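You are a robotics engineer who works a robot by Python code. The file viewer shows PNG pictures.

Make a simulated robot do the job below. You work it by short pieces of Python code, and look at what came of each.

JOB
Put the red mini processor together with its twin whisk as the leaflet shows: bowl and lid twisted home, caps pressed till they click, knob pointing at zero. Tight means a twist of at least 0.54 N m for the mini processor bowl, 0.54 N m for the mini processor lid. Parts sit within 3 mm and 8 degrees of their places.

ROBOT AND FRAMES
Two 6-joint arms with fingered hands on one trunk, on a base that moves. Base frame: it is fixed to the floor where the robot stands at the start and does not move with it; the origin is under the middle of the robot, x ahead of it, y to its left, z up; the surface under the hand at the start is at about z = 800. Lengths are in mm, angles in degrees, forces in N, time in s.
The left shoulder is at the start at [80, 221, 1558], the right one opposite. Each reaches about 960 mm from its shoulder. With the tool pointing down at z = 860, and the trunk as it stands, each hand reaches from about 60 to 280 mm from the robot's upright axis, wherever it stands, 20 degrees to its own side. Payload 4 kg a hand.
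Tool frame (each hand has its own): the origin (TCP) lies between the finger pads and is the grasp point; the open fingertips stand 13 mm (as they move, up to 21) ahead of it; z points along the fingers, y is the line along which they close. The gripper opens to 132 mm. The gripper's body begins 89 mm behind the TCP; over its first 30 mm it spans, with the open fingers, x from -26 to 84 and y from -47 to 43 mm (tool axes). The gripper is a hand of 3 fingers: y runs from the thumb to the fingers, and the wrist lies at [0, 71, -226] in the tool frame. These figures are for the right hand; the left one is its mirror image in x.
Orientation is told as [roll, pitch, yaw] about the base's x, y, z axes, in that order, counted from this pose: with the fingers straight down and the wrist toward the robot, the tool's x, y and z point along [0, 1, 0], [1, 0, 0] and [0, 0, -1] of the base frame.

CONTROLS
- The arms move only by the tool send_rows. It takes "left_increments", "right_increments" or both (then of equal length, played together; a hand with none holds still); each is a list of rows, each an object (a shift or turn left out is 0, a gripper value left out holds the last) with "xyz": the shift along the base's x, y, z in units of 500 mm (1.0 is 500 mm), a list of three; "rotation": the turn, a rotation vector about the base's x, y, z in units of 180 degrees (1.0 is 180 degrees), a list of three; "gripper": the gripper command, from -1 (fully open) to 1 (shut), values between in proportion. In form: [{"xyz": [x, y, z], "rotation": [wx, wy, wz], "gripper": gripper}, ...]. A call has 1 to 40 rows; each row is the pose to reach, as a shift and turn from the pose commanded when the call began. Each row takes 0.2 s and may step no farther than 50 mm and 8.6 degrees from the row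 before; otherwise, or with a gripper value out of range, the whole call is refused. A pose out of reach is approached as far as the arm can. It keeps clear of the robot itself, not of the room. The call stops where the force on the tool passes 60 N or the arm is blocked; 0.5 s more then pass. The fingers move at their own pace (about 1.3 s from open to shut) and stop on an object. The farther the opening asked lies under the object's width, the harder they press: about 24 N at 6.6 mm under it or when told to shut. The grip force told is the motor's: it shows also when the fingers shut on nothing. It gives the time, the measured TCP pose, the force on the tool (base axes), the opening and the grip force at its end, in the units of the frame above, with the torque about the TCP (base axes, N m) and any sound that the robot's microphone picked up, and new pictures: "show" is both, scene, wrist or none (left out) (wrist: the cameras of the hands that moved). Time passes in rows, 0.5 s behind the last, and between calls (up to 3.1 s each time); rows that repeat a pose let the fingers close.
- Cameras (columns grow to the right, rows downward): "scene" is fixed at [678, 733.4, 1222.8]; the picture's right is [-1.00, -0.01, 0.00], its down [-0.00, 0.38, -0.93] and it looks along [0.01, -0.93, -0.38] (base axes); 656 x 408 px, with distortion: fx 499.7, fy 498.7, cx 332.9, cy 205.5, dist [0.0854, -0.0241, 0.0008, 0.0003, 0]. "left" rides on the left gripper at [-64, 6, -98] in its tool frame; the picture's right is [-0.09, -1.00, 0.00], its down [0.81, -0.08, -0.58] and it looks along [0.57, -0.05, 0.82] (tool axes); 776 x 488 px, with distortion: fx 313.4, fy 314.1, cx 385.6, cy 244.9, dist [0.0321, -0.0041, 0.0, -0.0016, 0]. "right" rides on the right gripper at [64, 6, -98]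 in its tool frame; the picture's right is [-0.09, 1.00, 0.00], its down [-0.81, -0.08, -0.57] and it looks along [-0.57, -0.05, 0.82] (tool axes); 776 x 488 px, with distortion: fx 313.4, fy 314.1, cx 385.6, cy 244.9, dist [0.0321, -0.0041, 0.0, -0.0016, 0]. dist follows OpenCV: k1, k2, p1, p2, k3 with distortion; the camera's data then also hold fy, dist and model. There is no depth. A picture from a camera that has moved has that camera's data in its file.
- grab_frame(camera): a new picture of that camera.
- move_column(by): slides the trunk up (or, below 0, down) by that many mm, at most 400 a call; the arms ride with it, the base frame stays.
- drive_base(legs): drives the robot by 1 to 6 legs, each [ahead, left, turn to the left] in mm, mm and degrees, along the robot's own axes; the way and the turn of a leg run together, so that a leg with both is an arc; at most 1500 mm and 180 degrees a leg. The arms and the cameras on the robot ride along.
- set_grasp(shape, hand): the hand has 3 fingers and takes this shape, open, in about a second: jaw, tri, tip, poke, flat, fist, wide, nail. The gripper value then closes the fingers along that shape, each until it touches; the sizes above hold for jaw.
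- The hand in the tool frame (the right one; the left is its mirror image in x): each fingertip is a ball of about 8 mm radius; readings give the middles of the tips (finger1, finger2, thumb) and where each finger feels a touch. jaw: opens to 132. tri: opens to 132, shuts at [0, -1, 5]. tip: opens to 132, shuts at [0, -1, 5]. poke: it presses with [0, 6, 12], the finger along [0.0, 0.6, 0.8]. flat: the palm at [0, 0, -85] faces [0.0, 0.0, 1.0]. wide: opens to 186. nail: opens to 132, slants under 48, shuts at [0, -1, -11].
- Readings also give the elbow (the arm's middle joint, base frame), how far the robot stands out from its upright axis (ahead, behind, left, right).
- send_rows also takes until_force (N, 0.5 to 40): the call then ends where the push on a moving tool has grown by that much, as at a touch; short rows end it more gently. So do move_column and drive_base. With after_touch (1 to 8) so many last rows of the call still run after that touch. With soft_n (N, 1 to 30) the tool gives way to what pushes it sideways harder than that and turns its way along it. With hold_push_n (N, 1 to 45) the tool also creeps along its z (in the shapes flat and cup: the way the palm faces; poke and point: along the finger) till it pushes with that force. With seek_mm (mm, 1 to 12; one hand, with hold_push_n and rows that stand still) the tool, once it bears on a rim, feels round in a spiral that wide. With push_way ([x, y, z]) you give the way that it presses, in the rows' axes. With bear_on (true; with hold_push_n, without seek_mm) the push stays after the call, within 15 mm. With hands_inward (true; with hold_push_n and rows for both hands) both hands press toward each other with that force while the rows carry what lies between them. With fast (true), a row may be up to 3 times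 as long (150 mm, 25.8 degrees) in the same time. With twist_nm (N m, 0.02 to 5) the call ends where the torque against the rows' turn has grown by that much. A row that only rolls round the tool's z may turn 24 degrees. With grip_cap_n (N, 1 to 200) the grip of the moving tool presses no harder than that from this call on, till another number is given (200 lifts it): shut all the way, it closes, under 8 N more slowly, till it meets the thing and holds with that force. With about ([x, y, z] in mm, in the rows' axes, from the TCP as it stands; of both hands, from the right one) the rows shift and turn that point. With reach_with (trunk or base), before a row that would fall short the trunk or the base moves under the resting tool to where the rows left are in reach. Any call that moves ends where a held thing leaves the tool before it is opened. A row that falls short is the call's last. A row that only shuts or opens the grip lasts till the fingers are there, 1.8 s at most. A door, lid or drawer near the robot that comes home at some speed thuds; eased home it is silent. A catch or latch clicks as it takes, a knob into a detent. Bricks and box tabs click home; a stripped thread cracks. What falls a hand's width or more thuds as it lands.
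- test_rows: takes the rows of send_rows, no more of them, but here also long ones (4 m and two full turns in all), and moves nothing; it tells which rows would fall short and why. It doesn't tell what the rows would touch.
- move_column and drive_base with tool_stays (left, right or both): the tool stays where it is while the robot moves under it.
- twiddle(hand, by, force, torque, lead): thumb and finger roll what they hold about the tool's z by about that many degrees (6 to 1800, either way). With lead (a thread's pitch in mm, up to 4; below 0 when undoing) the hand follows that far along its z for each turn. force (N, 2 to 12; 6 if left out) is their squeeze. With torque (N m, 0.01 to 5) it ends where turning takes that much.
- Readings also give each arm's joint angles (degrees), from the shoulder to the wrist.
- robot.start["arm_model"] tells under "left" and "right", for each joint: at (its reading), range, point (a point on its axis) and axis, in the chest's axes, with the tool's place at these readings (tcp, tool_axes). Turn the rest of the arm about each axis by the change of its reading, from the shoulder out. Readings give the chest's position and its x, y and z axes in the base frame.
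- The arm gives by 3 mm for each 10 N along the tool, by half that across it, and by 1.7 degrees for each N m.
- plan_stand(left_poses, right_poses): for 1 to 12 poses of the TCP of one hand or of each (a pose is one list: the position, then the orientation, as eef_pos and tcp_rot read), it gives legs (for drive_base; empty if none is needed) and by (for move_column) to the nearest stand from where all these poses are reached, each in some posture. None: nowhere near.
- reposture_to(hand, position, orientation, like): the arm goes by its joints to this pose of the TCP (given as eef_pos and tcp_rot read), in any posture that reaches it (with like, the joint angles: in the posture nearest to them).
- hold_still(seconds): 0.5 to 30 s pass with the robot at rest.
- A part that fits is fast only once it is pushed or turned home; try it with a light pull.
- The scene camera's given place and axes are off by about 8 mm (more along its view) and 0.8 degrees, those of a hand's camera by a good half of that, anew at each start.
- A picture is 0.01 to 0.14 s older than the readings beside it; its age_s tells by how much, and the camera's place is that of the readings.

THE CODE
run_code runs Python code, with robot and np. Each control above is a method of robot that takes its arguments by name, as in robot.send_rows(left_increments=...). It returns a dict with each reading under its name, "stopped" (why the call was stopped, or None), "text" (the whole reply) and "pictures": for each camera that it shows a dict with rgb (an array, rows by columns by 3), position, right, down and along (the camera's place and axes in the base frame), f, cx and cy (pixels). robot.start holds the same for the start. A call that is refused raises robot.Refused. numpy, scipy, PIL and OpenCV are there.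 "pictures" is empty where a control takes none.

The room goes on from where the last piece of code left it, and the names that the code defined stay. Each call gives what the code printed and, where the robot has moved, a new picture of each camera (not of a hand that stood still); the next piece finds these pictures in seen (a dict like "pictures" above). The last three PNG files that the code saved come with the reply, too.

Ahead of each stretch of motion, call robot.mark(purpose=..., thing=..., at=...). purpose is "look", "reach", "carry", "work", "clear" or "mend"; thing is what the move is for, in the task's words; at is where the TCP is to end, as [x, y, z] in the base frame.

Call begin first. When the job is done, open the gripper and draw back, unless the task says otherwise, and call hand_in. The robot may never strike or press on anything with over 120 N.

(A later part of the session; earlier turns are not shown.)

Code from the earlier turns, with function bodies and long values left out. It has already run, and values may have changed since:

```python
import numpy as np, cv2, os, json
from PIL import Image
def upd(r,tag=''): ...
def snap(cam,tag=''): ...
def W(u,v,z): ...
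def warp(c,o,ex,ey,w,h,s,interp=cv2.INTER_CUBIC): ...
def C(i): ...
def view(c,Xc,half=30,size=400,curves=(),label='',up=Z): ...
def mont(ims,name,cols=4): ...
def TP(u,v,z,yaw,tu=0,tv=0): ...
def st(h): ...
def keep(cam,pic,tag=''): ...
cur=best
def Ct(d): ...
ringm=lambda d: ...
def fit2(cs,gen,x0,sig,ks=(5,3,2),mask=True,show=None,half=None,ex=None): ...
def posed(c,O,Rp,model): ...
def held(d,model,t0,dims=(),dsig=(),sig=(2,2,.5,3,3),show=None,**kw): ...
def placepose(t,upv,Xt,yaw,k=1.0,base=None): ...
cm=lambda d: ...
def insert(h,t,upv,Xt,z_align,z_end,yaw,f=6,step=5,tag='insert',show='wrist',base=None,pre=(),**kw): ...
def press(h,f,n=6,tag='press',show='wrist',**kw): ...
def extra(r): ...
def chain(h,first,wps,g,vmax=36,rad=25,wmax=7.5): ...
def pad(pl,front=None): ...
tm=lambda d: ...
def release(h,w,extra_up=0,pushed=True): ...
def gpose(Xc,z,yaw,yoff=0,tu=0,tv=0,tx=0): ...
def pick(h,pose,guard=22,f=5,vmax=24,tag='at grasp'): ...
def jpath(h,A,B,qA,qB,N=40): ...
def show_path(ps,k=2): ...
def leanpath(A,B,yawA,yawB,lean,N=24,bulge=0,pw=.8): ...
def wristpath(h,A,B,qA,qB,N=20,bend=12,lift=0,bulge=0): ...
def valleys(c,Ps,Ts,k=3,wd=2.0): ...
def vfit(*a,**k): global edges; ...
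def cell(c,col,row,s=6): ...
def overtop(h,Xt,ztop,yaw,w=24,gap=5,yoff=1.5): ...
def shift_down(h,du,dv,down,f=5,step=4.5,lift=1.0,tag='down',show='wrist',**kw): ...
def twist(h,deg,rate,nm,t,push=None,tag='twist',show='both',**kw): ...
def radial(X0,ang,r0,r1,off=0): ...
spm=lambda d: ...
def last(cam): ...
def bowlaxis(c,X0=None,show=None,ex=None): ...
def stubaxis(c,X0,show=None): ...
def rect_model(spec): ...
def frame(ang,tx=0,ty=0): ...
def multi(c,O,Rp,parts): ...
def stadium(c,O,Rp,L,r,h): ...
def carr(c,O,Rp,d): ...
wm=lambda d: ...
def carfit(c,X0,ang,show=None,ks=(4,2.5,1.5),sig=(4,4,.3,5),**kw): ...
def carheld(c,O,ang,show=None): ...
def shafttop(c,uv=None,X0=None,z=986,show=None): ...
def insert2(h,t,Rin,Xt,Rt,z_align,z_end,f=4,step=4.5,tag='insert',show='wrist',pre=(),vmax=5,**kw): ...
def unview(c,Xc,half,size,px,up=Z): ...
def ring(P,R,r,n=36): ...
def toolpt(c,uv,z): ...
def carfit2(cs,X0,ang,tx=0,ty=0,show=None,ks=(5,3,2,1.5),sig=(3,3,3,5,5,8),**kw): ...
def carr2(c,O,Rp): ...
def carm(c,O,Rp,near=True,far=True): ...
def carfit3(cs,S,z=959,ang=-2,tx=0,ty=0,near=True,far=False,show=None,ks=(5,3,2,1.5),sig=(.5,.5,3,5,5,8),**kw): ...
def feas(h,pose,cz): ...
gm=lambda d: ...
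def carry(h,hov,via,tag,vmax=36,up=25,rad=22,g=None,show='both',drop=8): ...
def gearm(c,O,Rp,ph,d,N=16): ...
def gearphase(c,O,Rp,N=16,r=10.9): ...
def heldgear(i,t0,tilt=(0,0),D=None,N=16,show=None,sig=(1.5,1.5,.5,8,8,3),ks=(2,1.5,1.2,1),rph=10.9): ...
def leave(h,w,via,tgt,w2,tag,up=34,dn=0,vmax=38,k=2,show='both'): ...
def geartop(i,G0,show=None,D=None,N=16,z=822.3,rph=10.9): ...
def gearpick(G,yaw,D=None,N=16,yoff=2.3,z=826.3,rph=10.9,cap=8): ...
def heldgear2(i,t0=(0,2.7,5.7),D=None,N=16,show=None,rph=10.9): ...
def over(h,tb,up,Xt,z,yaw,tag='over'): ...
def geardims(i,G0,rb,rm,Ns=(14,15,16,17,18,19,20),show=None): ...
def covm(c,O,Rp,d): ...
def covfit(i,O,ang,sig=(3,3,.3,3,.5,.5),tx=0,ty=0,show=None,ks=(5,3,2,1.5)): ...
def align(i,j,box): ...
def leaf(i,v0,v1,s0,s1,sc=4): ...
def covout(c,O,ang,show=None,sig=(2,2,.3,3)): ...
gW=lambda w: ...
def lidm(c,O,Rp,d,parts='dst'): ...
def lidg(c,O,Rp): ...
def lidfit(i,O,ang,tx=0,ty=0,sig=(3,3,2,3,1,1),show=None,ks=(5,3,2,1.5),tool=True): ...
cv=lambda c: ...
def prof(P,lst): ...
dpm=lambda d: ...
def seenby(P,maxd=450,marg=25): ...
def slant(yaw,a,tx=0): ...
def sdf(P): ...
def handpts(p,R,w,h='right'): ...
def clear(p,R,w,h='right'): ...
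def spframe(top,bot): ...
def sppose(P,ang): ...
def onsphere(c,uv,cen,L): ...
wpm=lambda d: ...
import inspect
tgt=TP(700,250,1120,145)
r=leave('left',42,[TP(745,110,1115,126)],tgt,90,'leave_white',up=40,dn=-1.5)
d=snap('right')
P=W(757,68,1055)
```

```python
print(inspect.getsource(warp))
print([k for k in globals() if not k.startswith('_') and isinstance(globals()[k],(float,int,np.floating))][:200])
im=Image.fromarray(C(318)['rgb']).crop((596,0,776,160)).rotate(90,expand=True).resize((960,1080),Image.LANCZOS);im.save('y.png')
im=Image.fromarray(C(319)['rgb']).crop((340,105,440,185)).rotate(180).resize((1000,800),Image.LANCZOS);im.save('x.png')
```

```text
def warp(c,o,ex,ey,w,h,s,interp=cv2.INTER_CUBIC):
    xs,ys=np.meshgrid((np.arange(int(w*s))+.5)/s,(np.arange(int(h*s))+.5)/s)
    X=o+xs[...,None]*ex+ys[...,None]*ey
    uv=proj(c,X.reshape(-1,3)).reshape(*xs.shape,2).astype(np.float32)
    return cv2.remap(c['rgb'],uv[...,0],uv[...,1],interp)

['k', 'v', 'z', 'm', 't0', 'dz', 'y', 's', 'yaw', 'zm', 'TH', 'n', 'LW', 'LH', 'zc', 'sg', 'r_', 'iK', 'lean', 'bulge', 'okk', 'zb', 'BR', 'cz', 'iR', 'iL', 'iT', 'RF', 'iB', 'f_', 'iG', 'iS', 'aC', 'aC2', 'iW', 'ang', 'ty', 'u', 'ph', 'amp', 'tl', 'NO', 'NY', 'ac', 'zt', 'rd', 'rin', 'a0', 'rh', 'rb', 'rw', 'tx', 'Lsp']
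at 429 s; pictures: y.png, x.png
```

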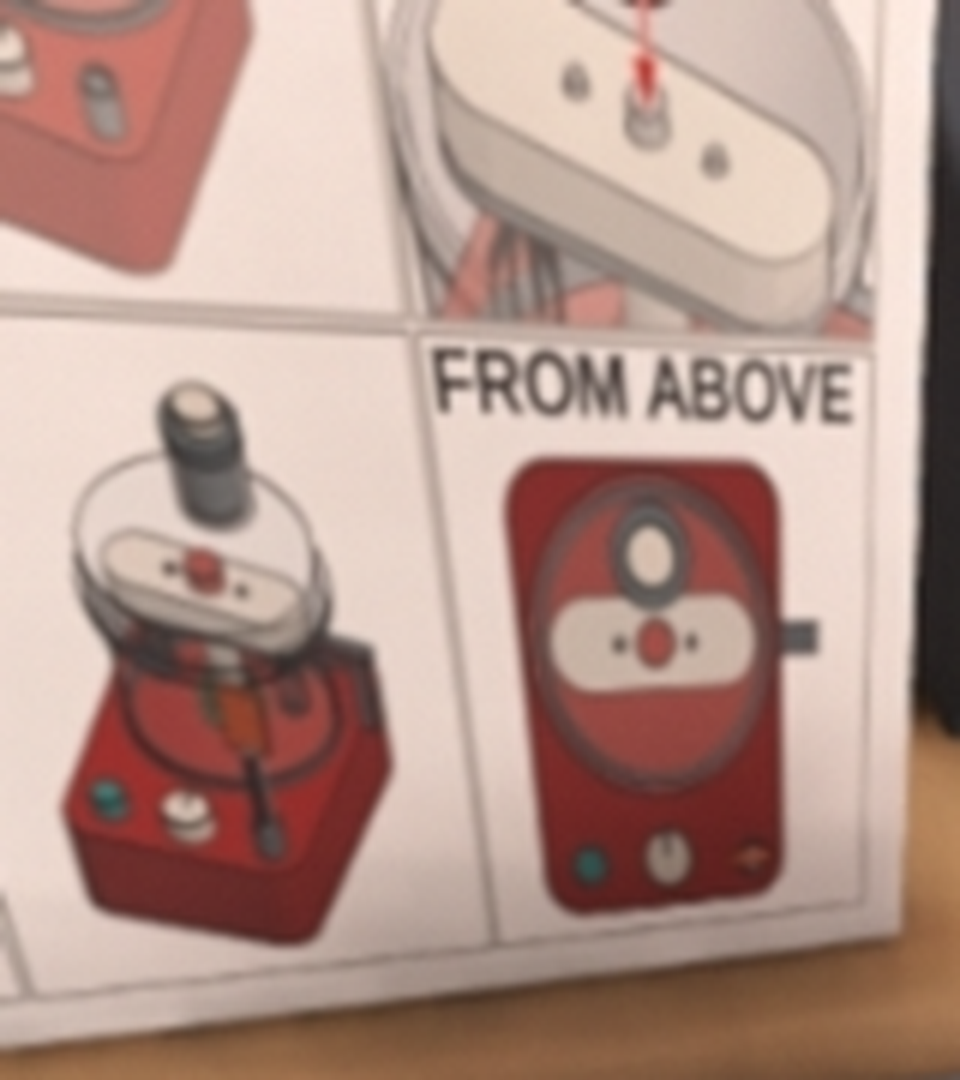

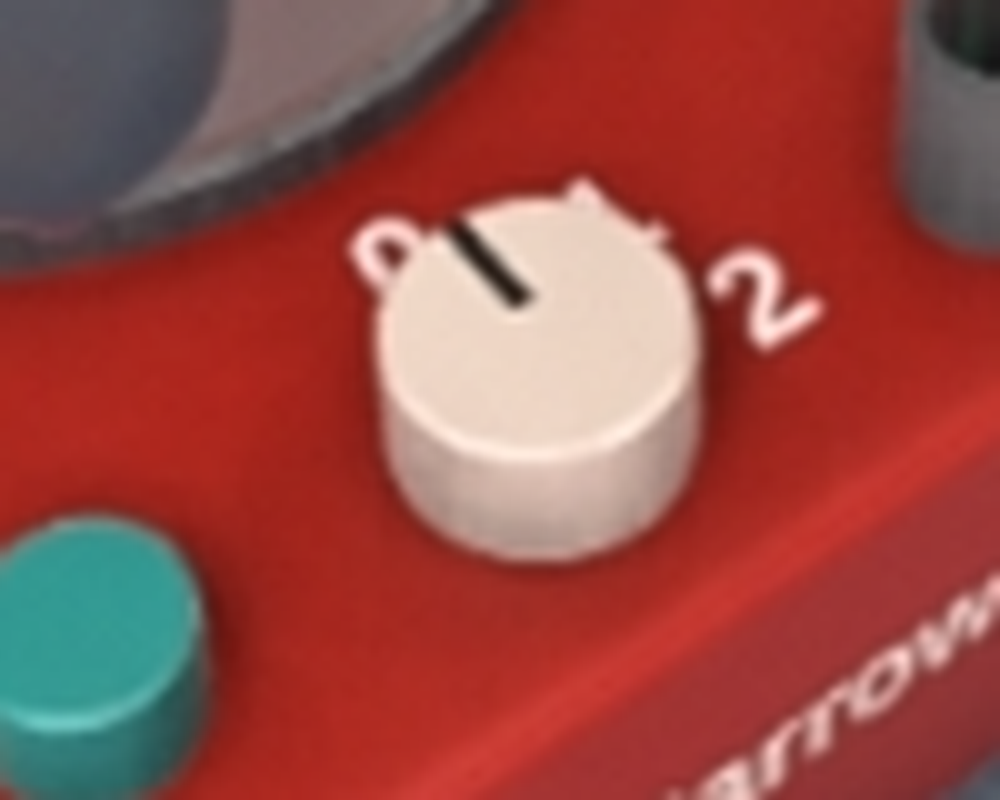

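```python
p,R=cur('right')
s=W(-20,-20,20)
robot.mark(purpose='clear',thing='mini processor',at=[float(a) for a in p+s])
rows=[{'xyz':[float(a) for a in s*k/500],'gripper':float(gW(110))} for k in (.15,.4,.7,.9,1)]
t=robot.test_rows(right_increments=rows);print(t['text'][:200])
r=upd(robot.send_rows(right_increments=rows,show='both'),'final');st('right');print(r['stopped'])
d=snap('right')
mont([view(d,W(757,68,1055),40,520),view(d,W(756,0,950),150,520),view(C(last('scene')),W(756,10,950),150,520)],'x.png')
```

```text
every row is in reach
right fingertips at the last pose, as now bent (base frame): [[511.0, -446.0, 1087.0], [530.0, -433.0, 1095.0], [540.0, -471.0, 1092.0]]
  pic 320 scene final
  pic 321 right final
  right uvz [ 670.5 -195.9 1096.6] rpy [-20.2  -0.4 148. ] F [ 0.1 -0.8 -0.8] T [ 0.   -0.01 -0.01] w 111.1 g 0.1 q [  12.    1.  127.    2.  -85. -152.] cz 1499.6 t 430.4 stop: None
None
  pic 322 right
at 430 s; pictures: scene, right, x.png
```

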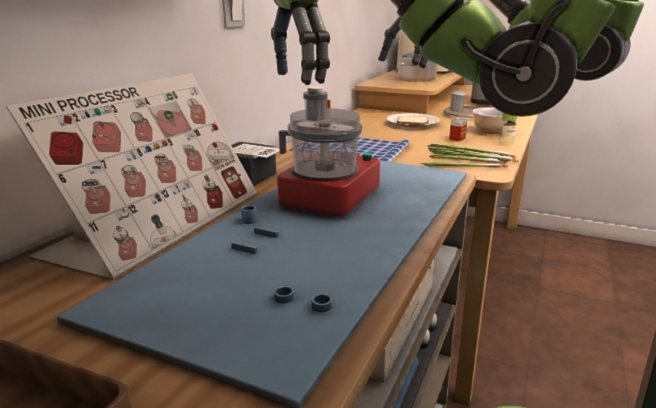

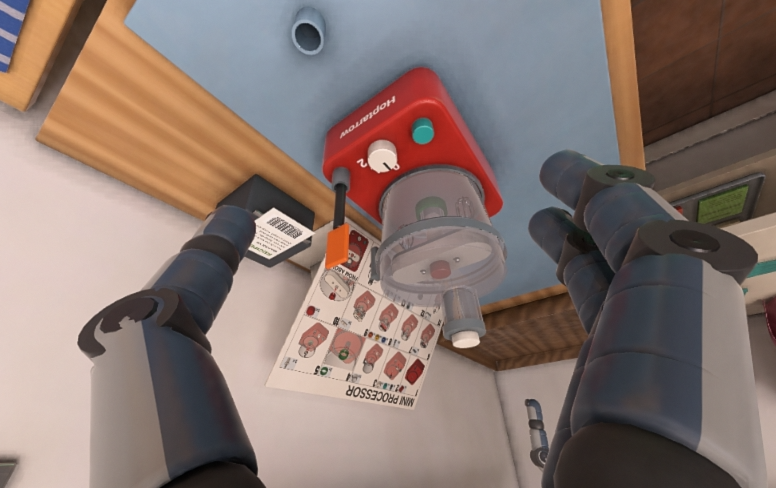

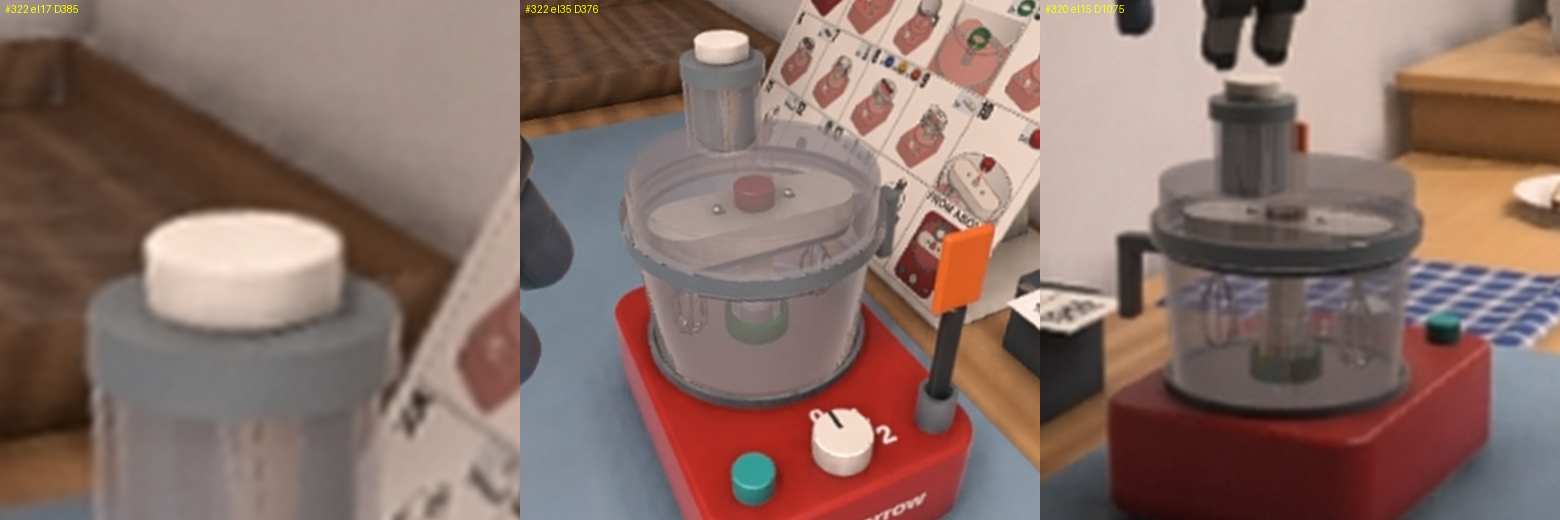

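Request:
hand_in()

```text
Handed in.
```

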